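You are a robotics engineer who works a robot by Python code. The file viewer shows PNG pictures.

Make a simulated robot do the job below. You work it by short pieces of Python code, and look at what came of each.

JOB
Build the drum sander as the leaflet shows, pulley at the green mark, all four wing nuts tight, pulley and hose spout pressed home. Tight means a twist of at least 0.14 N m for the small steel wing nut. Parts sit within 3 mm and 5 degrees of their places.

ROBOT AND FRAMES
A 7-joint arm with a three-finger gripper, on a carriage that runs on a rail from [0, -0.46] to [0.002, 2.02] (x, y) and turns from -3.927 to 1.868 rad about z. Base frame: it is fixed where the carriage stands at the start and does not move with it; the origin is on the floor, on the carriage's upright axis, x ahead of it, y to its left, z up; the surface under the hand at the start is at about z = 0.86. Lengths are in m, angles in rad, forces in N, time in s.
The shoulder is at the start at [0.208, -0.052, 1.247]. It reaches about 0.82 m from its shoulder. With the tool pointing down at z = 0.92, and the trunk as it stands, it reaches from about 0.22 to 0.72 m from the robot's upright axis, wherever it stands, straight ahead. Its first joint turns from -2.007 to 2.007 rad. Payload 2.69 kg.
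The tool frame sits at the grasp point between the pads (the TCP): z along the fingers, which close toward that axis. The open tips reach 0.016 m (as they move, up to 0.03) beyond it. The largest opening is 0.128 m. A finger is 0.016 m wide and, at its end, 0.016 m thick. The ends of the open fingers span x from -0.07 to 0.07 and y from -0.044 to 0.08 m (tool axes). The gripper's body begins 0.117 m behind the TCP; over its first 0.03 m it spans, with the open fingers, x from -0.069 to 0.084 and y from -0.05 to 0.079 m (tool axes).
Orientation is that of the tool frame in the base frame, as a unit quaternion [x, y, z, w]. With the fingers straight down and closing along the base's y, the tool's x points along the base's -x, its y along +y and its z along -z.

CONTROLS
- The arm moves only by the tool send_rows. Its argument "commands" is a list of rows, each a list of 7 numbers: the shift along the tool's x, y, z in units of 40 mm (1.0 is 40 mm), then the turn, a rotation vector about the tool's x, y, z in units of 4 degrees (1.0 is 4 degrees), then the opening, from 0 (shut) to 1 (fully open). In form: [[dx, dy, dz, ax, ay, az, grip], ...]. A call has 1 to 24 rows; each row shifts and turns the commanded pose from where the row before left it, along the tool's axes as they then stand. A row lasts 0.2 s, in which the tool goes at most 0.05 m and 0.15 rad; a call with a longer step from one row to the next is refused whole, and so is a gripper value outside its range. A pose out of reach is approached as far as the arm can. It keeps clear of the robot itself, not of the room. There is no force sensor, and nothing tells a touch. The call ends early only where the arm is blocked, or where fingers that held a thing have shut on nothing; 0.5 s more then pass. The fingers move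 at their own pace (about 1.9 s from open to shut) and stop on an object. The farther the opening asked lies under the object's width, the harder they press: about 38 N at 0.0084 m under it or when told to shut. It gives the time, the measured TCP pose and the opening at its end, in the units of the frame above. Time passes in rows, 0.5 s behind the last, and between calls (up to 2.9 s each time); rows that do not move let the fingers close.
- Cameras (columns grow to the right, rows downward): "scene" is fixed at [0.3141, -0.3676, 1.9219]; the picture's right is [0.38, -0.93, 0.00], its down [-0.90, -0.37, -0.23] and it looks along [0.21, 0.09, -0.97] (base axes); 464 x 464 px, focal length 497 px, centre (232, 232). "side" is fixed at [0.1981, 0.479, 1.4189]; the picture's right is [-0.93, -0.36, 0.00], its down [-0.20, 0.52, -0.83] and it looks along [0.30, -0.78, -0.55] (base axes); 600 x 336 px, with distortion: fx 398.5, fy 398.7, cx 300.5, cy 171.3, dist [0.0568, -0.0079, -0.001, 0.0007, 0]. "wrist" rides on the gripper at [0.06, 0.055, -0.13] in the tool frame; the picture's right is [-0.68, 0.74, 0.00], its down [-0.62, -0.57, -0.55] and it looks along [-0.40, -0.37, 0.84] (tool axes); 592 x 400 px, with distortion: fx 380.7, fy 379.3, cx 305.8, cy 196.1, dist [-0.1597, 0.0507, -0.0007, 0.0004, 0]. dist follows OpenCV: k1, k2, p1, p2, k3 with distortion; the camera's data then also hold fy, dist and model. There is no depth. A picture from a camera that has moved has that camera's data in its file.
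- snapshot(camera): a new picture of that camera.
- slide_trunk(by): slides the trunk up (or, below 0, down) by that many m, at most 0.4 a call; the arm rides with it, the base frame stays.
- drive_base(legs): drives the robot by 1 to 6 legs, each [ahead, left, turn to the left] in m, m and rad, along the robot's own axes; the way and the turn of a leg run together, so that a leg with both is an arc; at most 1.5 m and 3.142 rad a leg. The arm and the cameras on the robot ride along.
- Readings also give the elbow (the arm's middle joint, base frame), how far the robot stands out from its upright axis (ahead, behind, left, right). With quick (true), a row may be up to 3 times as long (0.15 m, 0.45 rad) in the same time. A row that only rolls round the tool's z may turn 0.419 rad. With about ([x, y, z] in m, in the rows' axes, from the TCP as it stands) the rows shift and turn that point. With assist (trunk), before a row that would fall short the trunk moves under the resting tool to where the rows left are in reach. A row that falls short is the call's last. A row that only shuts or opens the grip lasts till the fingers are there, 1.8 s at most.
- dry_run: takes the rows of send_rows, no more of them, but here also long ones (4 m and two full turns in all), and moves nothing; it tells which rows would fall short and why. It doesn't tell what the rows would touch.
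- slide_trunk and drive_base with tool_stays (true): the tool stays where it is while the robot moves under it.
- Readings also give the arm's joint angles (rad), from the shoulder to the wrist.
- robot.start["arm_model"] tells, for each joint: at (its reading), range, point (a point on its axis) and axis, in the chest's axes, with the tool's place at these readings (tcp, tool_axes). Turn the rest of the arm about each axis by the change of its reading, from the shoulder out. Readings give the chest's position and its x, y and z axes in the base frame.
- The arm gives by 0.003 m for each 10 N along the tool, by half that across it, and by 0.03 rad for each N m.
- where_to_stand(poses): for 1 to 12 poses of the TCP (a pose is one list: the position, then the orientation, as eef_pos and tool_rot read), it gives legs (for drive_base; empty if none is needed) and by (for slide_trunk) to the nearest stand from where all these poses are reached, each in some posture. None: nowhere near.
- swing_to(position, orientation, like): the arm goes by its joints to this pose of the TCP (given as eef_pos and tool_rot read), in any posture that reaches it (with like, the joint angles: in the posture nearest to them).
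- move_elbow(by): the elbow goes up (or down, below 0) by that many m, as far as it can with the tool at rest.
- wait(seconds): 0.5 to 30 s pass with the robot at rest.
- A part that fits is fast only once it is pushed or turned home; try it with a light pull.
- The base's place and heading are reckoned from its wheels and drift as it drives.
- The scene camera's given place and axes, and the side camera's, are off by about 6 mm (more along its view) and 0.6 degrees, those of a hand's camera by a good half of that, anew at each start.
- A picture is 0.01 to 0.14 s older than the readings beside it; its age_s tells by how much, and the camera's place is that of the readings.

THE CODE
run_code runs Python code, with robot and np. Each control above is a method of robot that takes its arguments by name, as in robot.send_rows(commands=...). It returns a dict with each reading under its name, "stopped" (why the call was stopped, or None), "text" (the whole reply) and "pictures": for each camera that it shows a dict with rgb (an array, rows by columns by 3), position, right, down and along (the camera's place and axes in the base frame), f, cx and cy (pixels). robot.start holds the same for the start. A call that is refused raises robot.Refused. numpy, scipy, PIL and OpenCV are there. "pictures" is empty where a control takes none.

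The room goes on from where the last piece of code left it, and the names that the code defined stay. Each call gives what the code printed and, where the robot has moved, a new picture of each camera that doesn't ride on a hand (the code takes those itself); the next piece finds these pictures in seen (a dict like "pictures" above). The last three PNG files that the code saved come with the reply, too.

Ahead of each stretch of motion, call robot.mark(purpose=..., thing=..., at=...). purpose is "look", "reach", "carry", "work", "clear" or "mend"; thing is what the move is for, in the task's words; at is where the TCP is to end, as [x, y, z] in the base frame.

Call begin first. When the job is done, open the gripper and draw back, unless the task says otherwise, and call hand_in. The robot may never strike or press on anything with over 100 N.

Request:
begin()

```text
The code runs in /workdir/runs/start0.
clock: 0.0
eef_pos: [0.483, -0.0977, 1.2429]
tool_rot: [0.0, 1.0, 0.0, -0.001]
gripper_width: 0.1279
joint angles: [0.335, -0.171, 0.035, 1.813, -0.45, 1.538, -0.616]
elbow: [0.2515, -0.0616, 1.5532]
trunk travel left (down, up): [-0.884, 0.106]
robot x, y, heading: [-0.0017, 0.0021, -0.003]
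stands out: [0.564, 0.218, 2.23, 0.67]
chest position: [-0.0001, -0.0003, 1.2676]
chest axes: [[1.0, 0.0, 0.0], [0.0, 1.0, 0.0], [0.0, 0.0, 1.0]]
at 0 s; pictures: scene, side
```

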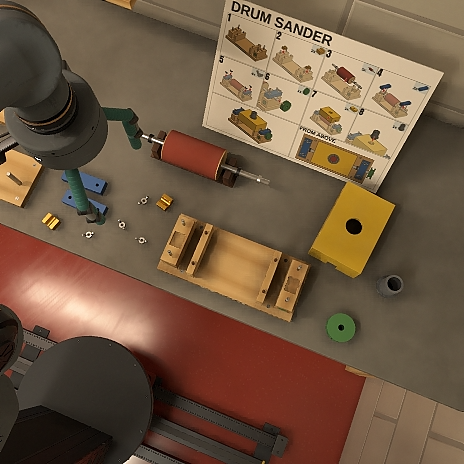

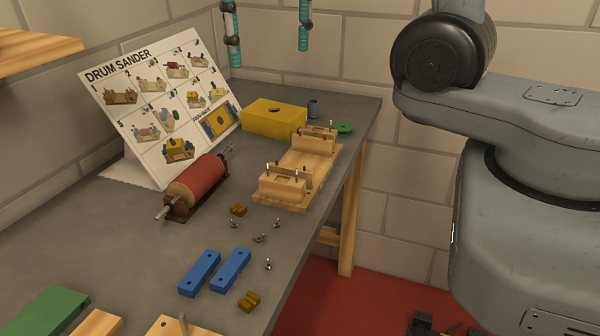

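```python
from PIL import Image
import cv2, json
s=robot.start
for k,v in s.items():
    if k!='pictures': print(k, v)
for k,p in s['pictures'].items():
    print(k,{a:b for a,b in p.items() if a!='rgb'})
def save(rgb,name,box=None,sc=3):
    im=Image.fromarray(rgb)
    if box: im=im.crop(box)
    im=im.resize((int(im.width*sc),int(im.height*sc)),Image.LANCZOS); im.save(name)
save(s['pictures']['scene']['rgb'],'a.png',(190,0,460,200),5)
save(s['pictures']['side']['rgb'],'b.png',(60,10,260,200),6)
w=robot.snapshot(camera='wrist')
print(w['text'])
p=w['pictures']['wrist'];print({a:b for a,b in p.items() if a!='rgb'})
save(p['rgb'],'c.png',None,2)
```

```text
stopped None
text clock: 0.0
eef_pos: [0.483, -0.0977, 1.2429]
tool_rot: [0.0, 1.0, 0.0, -0.001]
gripper_width: 0.1279
joint angles: [0.335, -0.171, 0.035, 1.813, -0.45, 1.538, -0.616]
elbow: [0.2515, -0.0616, 1.5532]
trunk travel left (down, up): [-0.884, 0.106]
robot x, y, heading: [-0.0017, 0.0021, -0.003]
stands out: [0.564, 0.218, 2.23, 0.67]
chest position: [-0.0001, -0.0003, 1.2676]
chest axes: [[1.0, 0.0, 0.0], [0.0, 1.0, 0.0], [0.0, 0.0, 1.0]]
clock 0.0
eef_pos [0.483, -0.0977, 1.2429]
tool_rot [0.0, 1.0, 0.0, -0.001]
gripper_width 0.1279
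joint angles [0.335, -0.171, 0.035, 1.813, -0.45, 1.538, -0.616]
elbow [0.2515, -0.0616, 1.5532]
trunk travel left (down, up) [-0.884, 0.106]
robot x, y, heading [-0.0017, 0.0021, -0.003]
stands out [0.564, 0.218, 2.23, 0.67]
chest position [-0.0001, -0.0003, 1.2676]
chest axes [[1.0, 0.0, 0.0], [0.0, 1.0, 0.0], [0.0, 0.0, 1.0]]
arm_model {'at': [0.33598, -0.17122, 0.03526, 1.8141, -0.45064, 1.53764, -0.6154], 'range': [[-1.95477, 1.95477], [-2.35619, 2.35619], [-0.31416, 2.70526], [0.03491, 2.56563], [-2.86234, 2.86234], [-2.86234, 2.86234], [-3.00197, 3.00197]], 'point': [[0.06, 0.0, -0.1], [0.2082, -0.0518, -0.02], [0.2082, -0.0518, 0.0], [0.2528, -0.0592, 0.2858], [0.3331, -0.0725, 0.299], [0.4834, -0.0975, 0.2554], [0.4834, -0.0975, 0.1854]], 'axis': [[0.0, 0.0, -1.0], [0.0, 0.0, -1.0], [0.164, 0.9865, 0.0], [0.164, 0.9865, 0.0], [0.9484, -0.1577, -0.2751], [0.4999, 0.7071, -0.5002], [0.0, 0.0, -1.0]], 'slides': [False, False, False, False, False, False, False], 'tcp': [0.4834, -0.0975, -0.0246], 'tool_axes': [[-1.0, -0.0001, 0.0], [-0.0001, 1.0, 0.0], [0.0, 0.0, -1.0]]}
scene {'position': array([ 0.3141, -0.3676,  1.9219]), 'right': array([ 0.3766, -0.9264,  0.    ]), 'down': array([-0.9022, -0.3668, -0.2269]), 'along': array([ 0.2102,  0.0855, -0.9739]), 'f': 496.8, 'cx': 232.0, 'cy': 232.0, 'age_s': 0.128}
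wrist {'position': array([ 0.424 , -0.0433,  1.3708]), 'right': array([0.6778, 0.7352, 0.0009]), 'down': array([ 0.6144, -0.5673,  0.5484]), 'along': array([ 0.4037, -0.3711, -0.8362]), 'f': 380.7, 'cx': 305.8, 'cy': 196.1, 'fy': 379.3, 'dist': array([-0.1597,  0.0507, -0.0007,  0.0004,  0.    ]), 'model': 'radial', 'age_s': 0.114}
side {'position': array([0.1981, 0.479 , 1.4189]), 'right': array([-0.9347, -0.3555,  0.    ]), 'down': array([-0.1972,  0.5184, -0.8321]), 'along': array([ 0.2958, -0.7778, -0.5546]), 'f': 398.5, 'cx': 300.5, 'cy': 171.3, 'fy': 398.7, 'dist': array([ 0.0568, -0.0079, -0.001 ,  0.0007,  0.    ]), 'model': 'radial', 'age_s': 0.108}
taken
{'position': array([ 0.424 , -0.0433,  1.3708]), 'right': array([0.6778, 0.7352, 0.0009]), 'down': array([ 0.6144, -0.5673,  0.5484]), 'along': array([ 0.4037, -0.3711, -0.8362]), 'f': 380.7, 'cx': 305.8, 'cy': 196.1, 'fy': 379.3, 'dist': array([-0.1597,  0.0507, -0.0007,  0.0004,  0.    ]), 'model': 'radial', 'age_s': 0.114}
at 0 s; pictures: a.png, b.png, c.png
```

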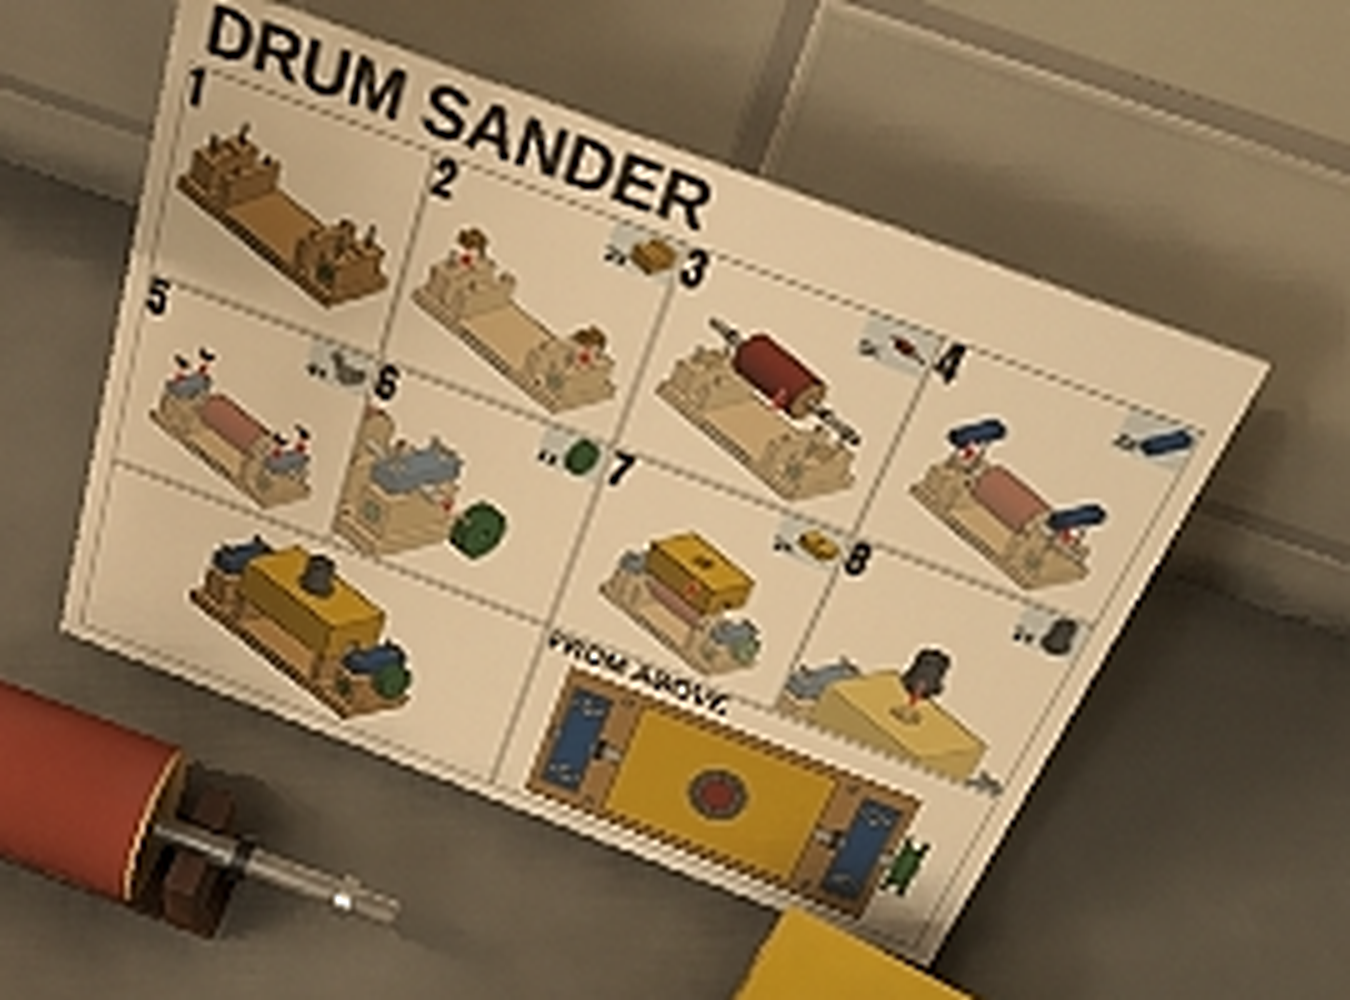

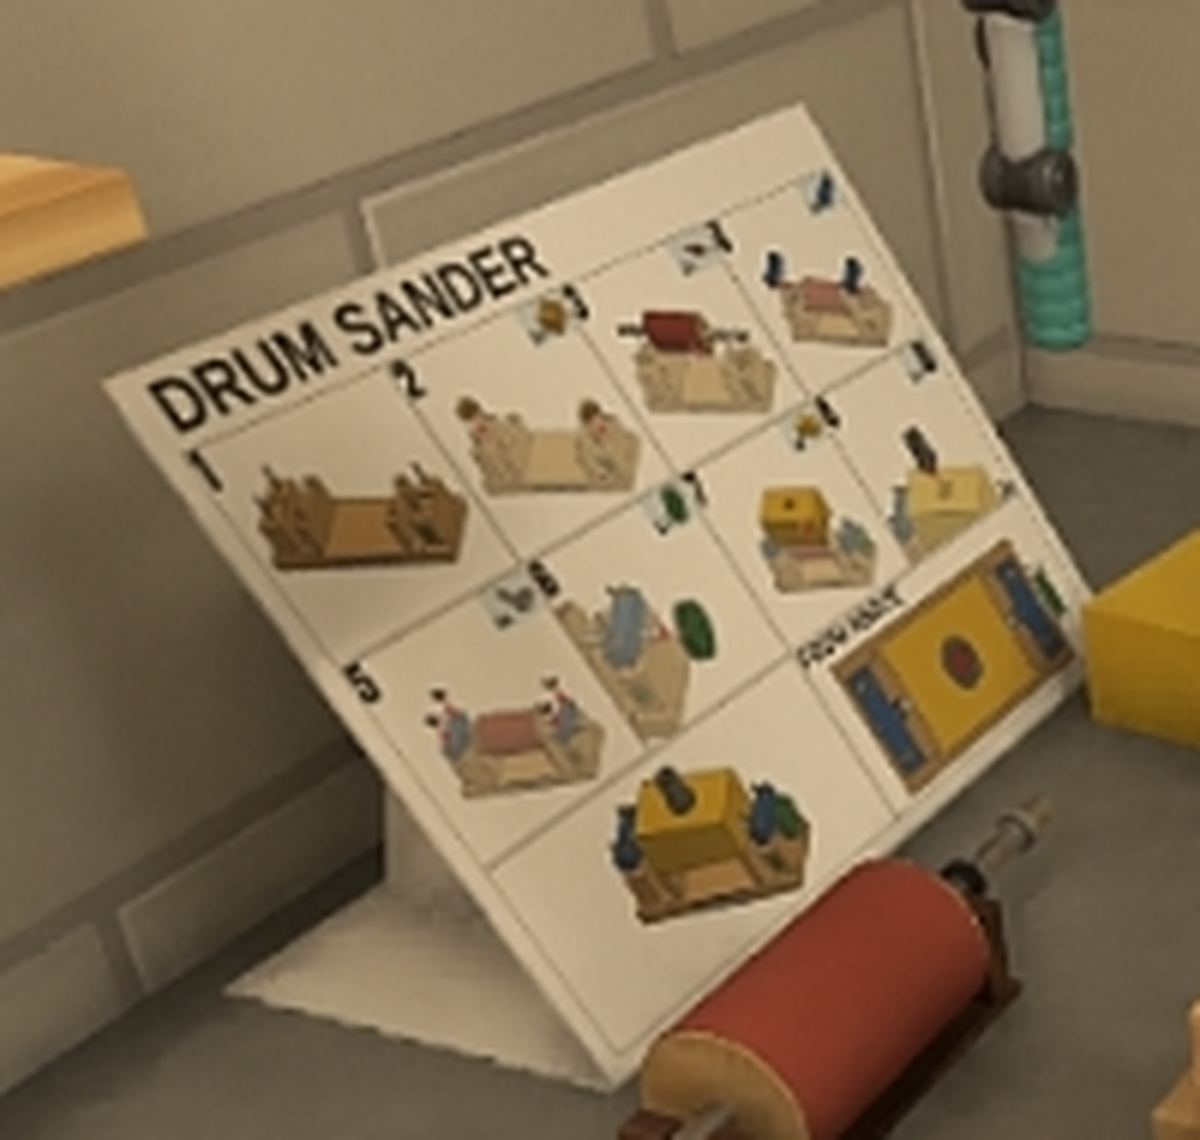

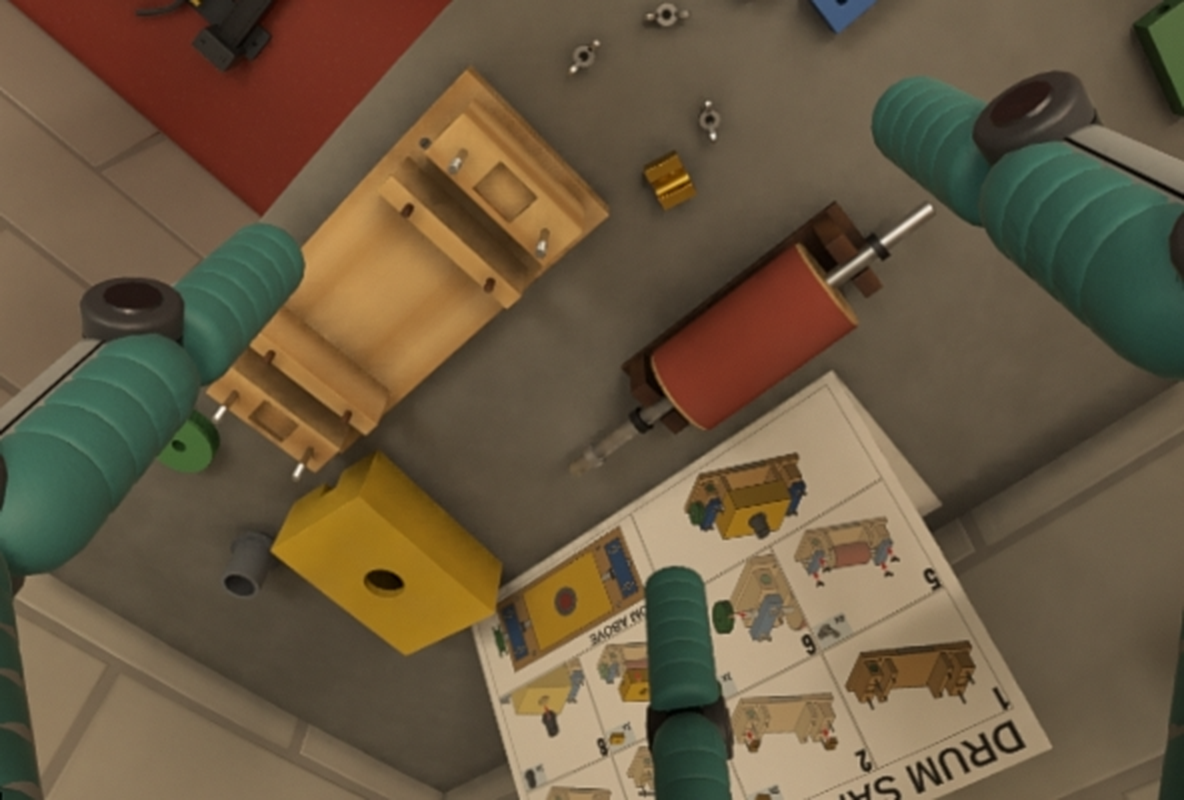

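```python
S0=s['pictures']['scene'];D0=s['pictures']['side'];W0=p
save(S0['rgb'],'a.png',(140,190,330,340),7)
save(D0['rgb'],'b.png',(220,90,380,230),8)
save(D0['rgb'],'c.png',(140,180,300,330),7)
```

```text
at 0 s; pictures: a.png, b.png, c.png
```

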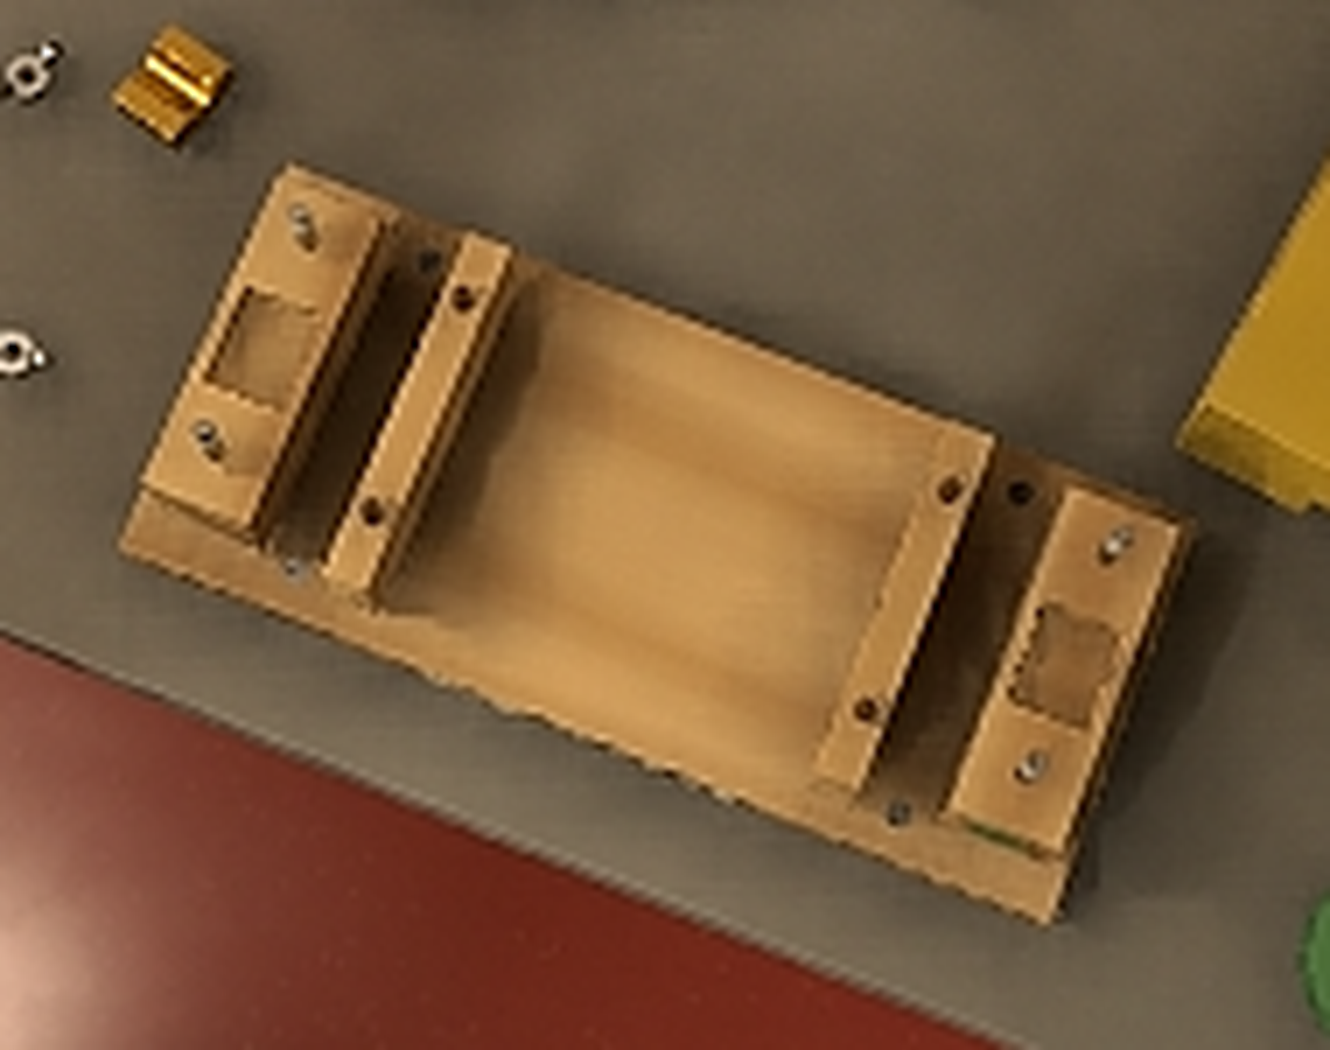

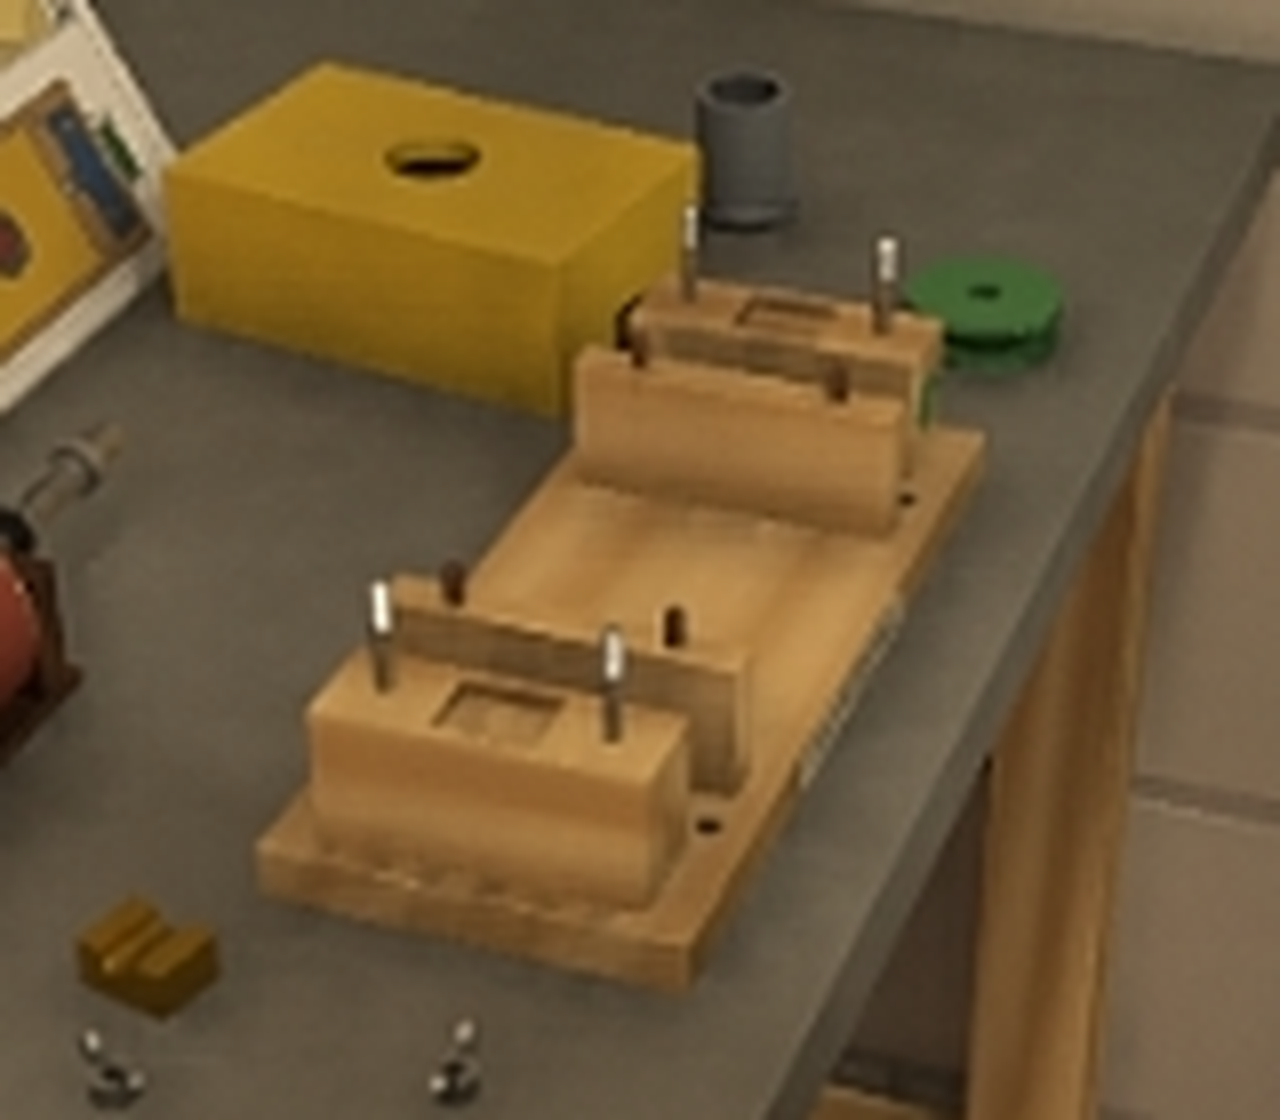

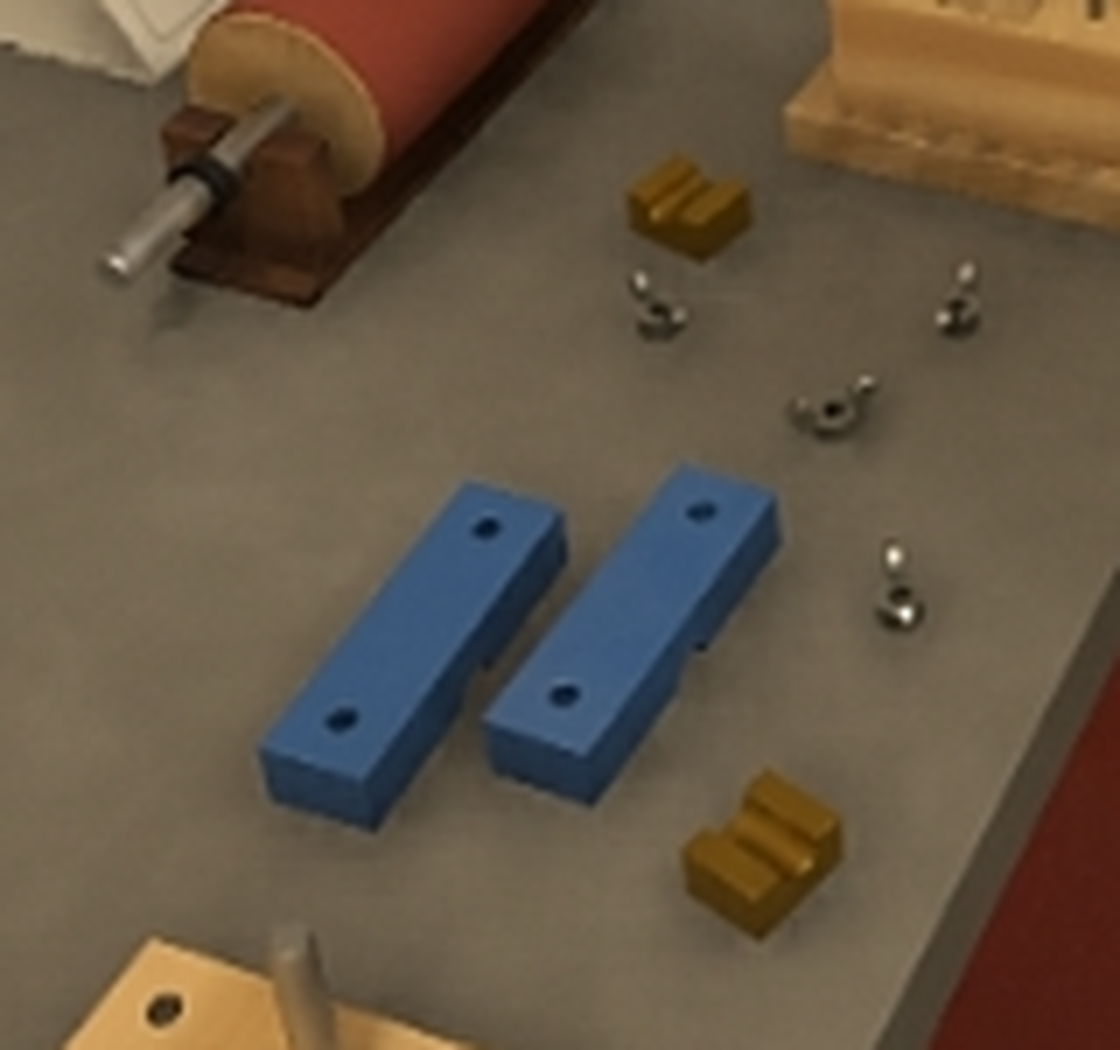

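```python
save(W0['rgb'],'a.png',(170,0,380,170),6)
save(W0['rgb'],'b.png',(60,150,270,340),6)
save(S0['rgb'],'c.png',(0,110,200,260),7)
```

```text
at 0 s; pictures: a.png, b.png, c.png
```

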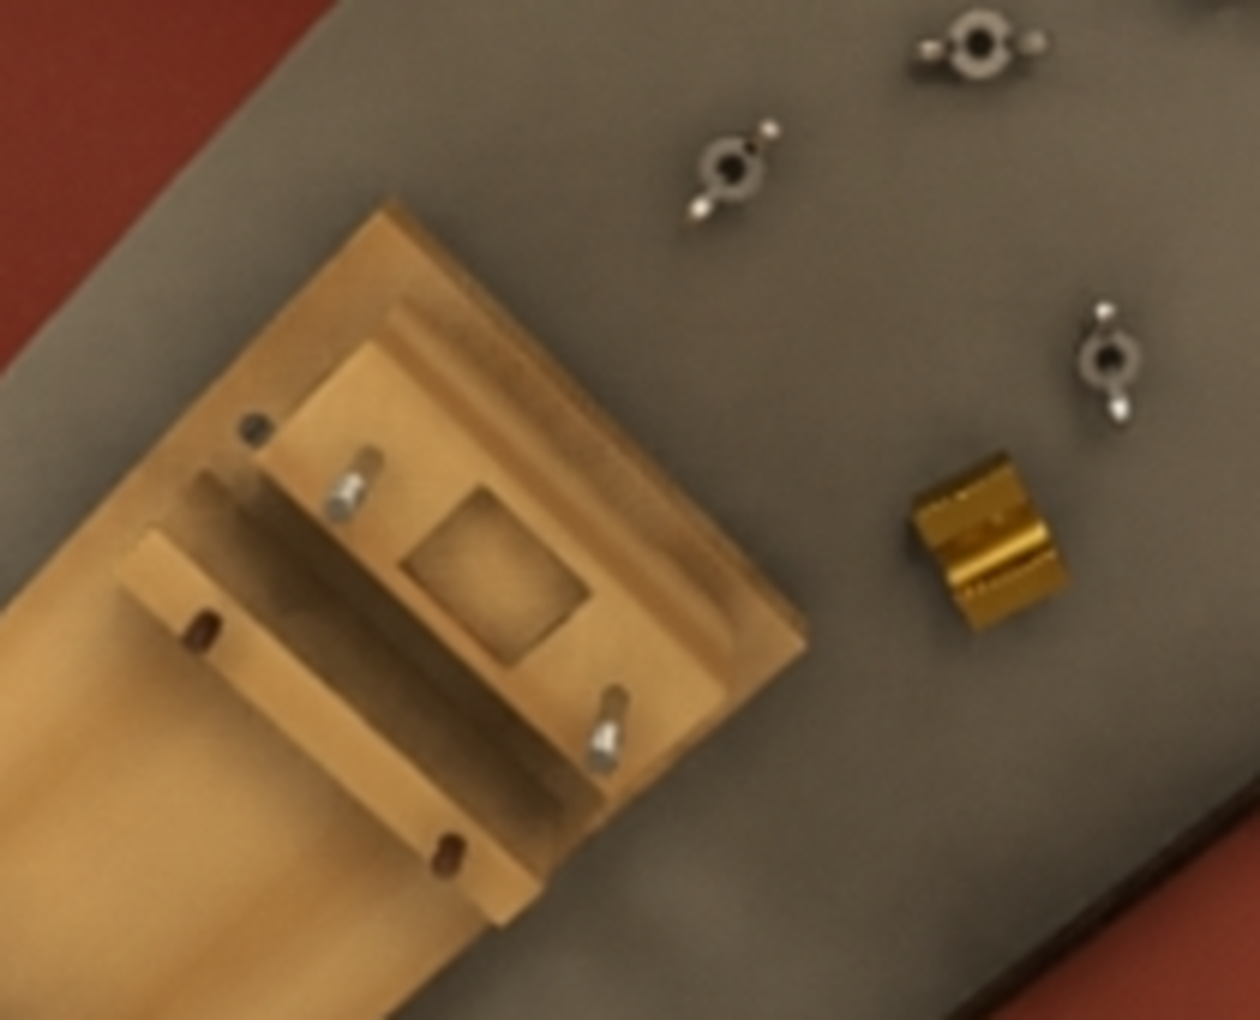

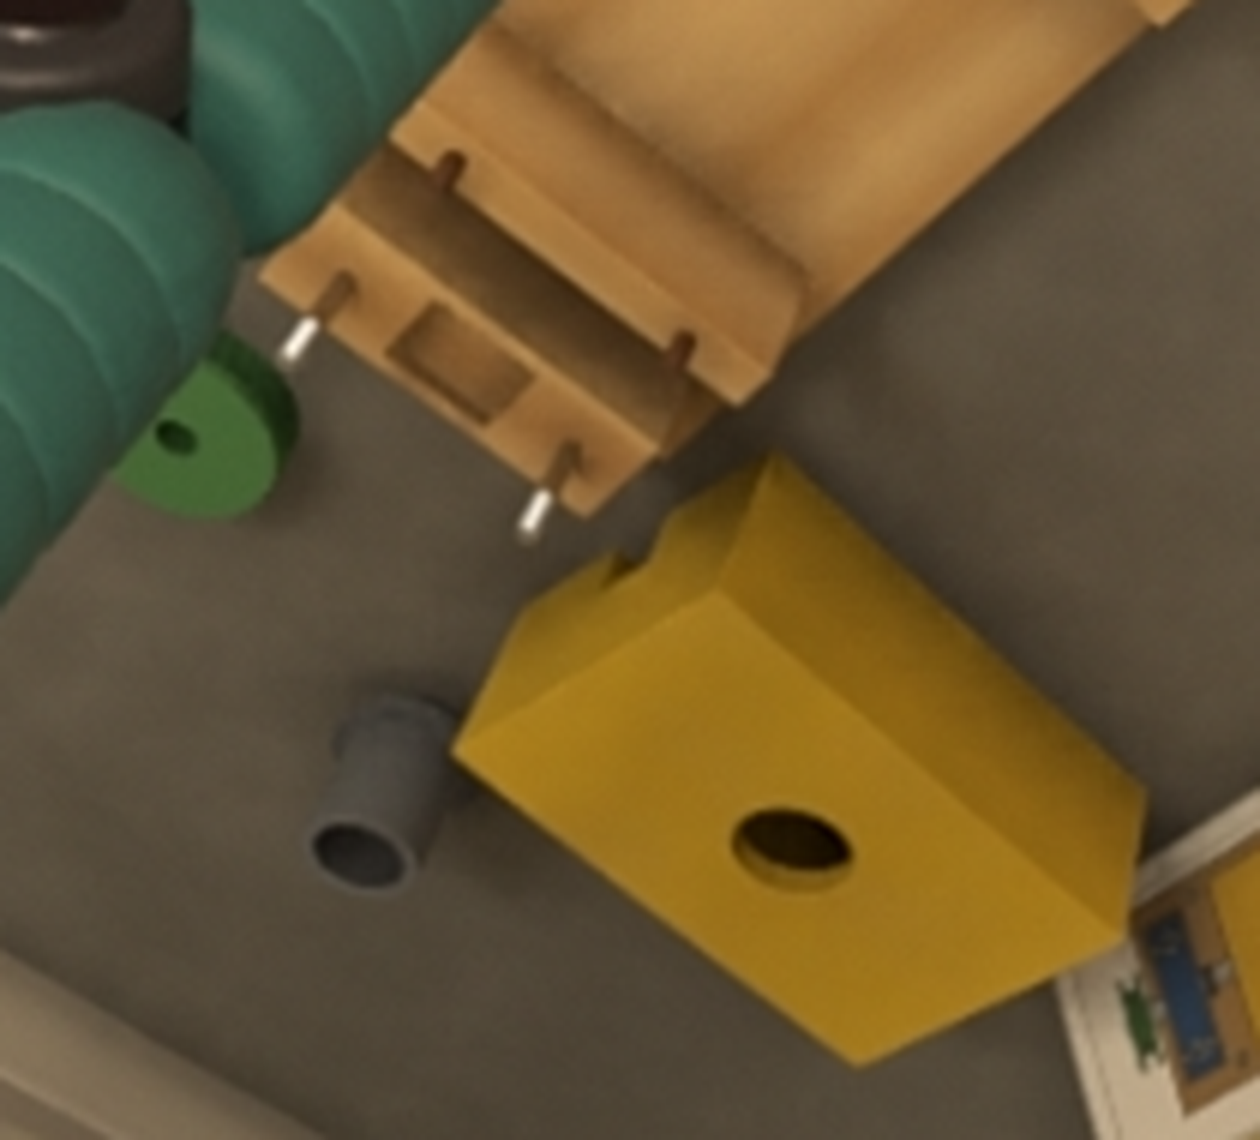

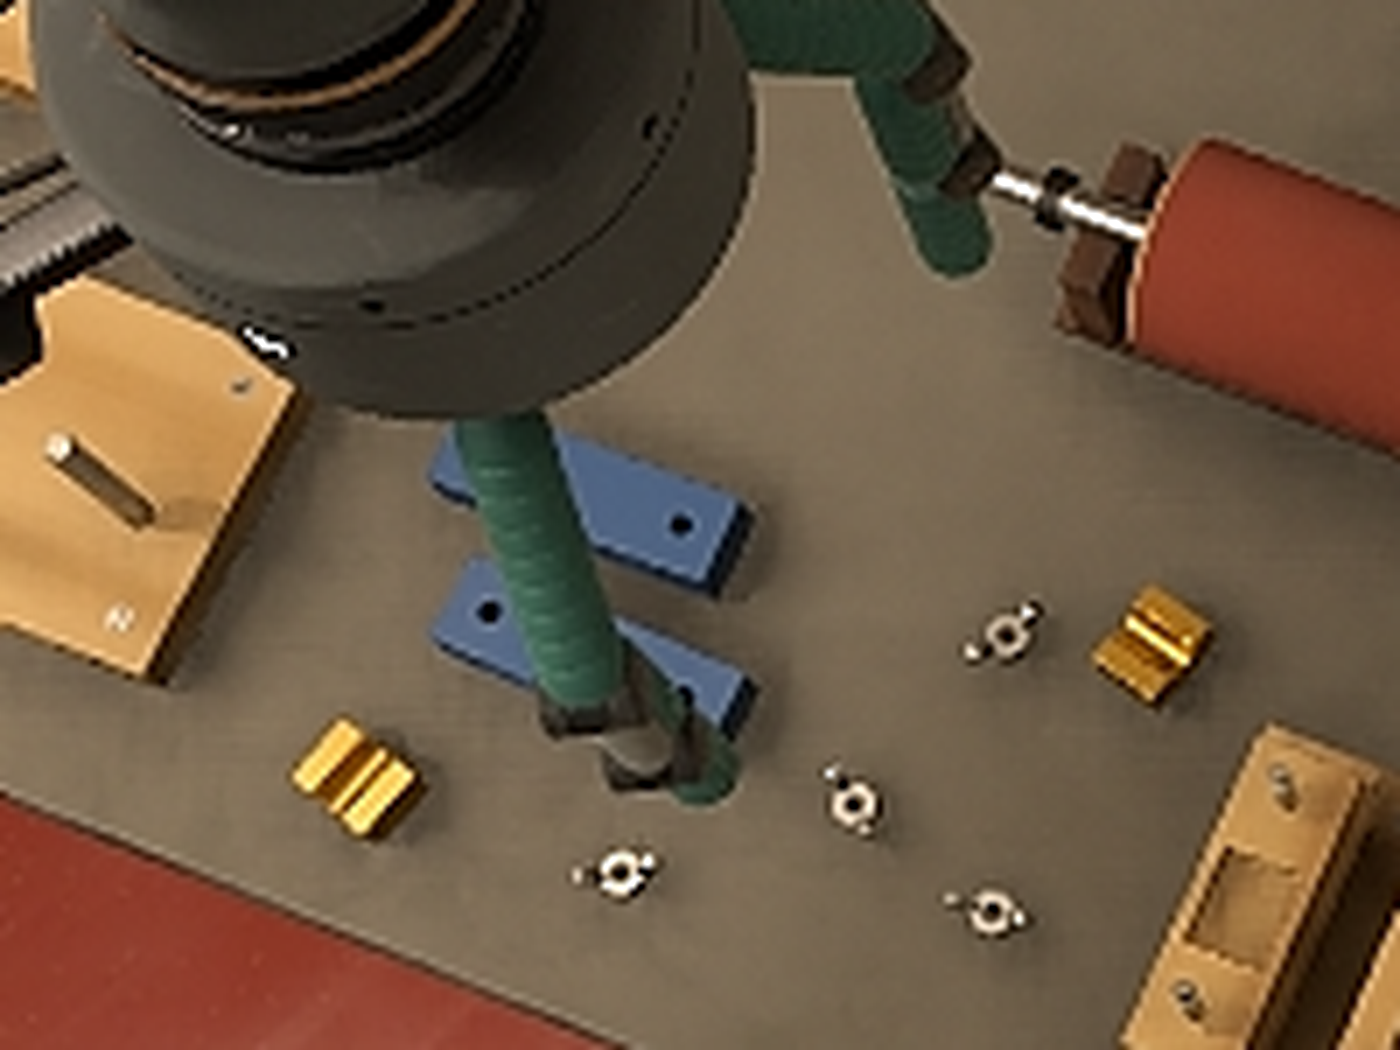

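```python
save(W0['rgb'],'a.png',(270,90,480,250),6)
save(S0['rgb'],'b.png',(290,170,420,350),7)
save(W0['rgb'][::-1,::-1].copy(),'c.png',(60,0,360,220),5)
```

```text
at 0 s; pictures: a.png, b.png, c.png
```

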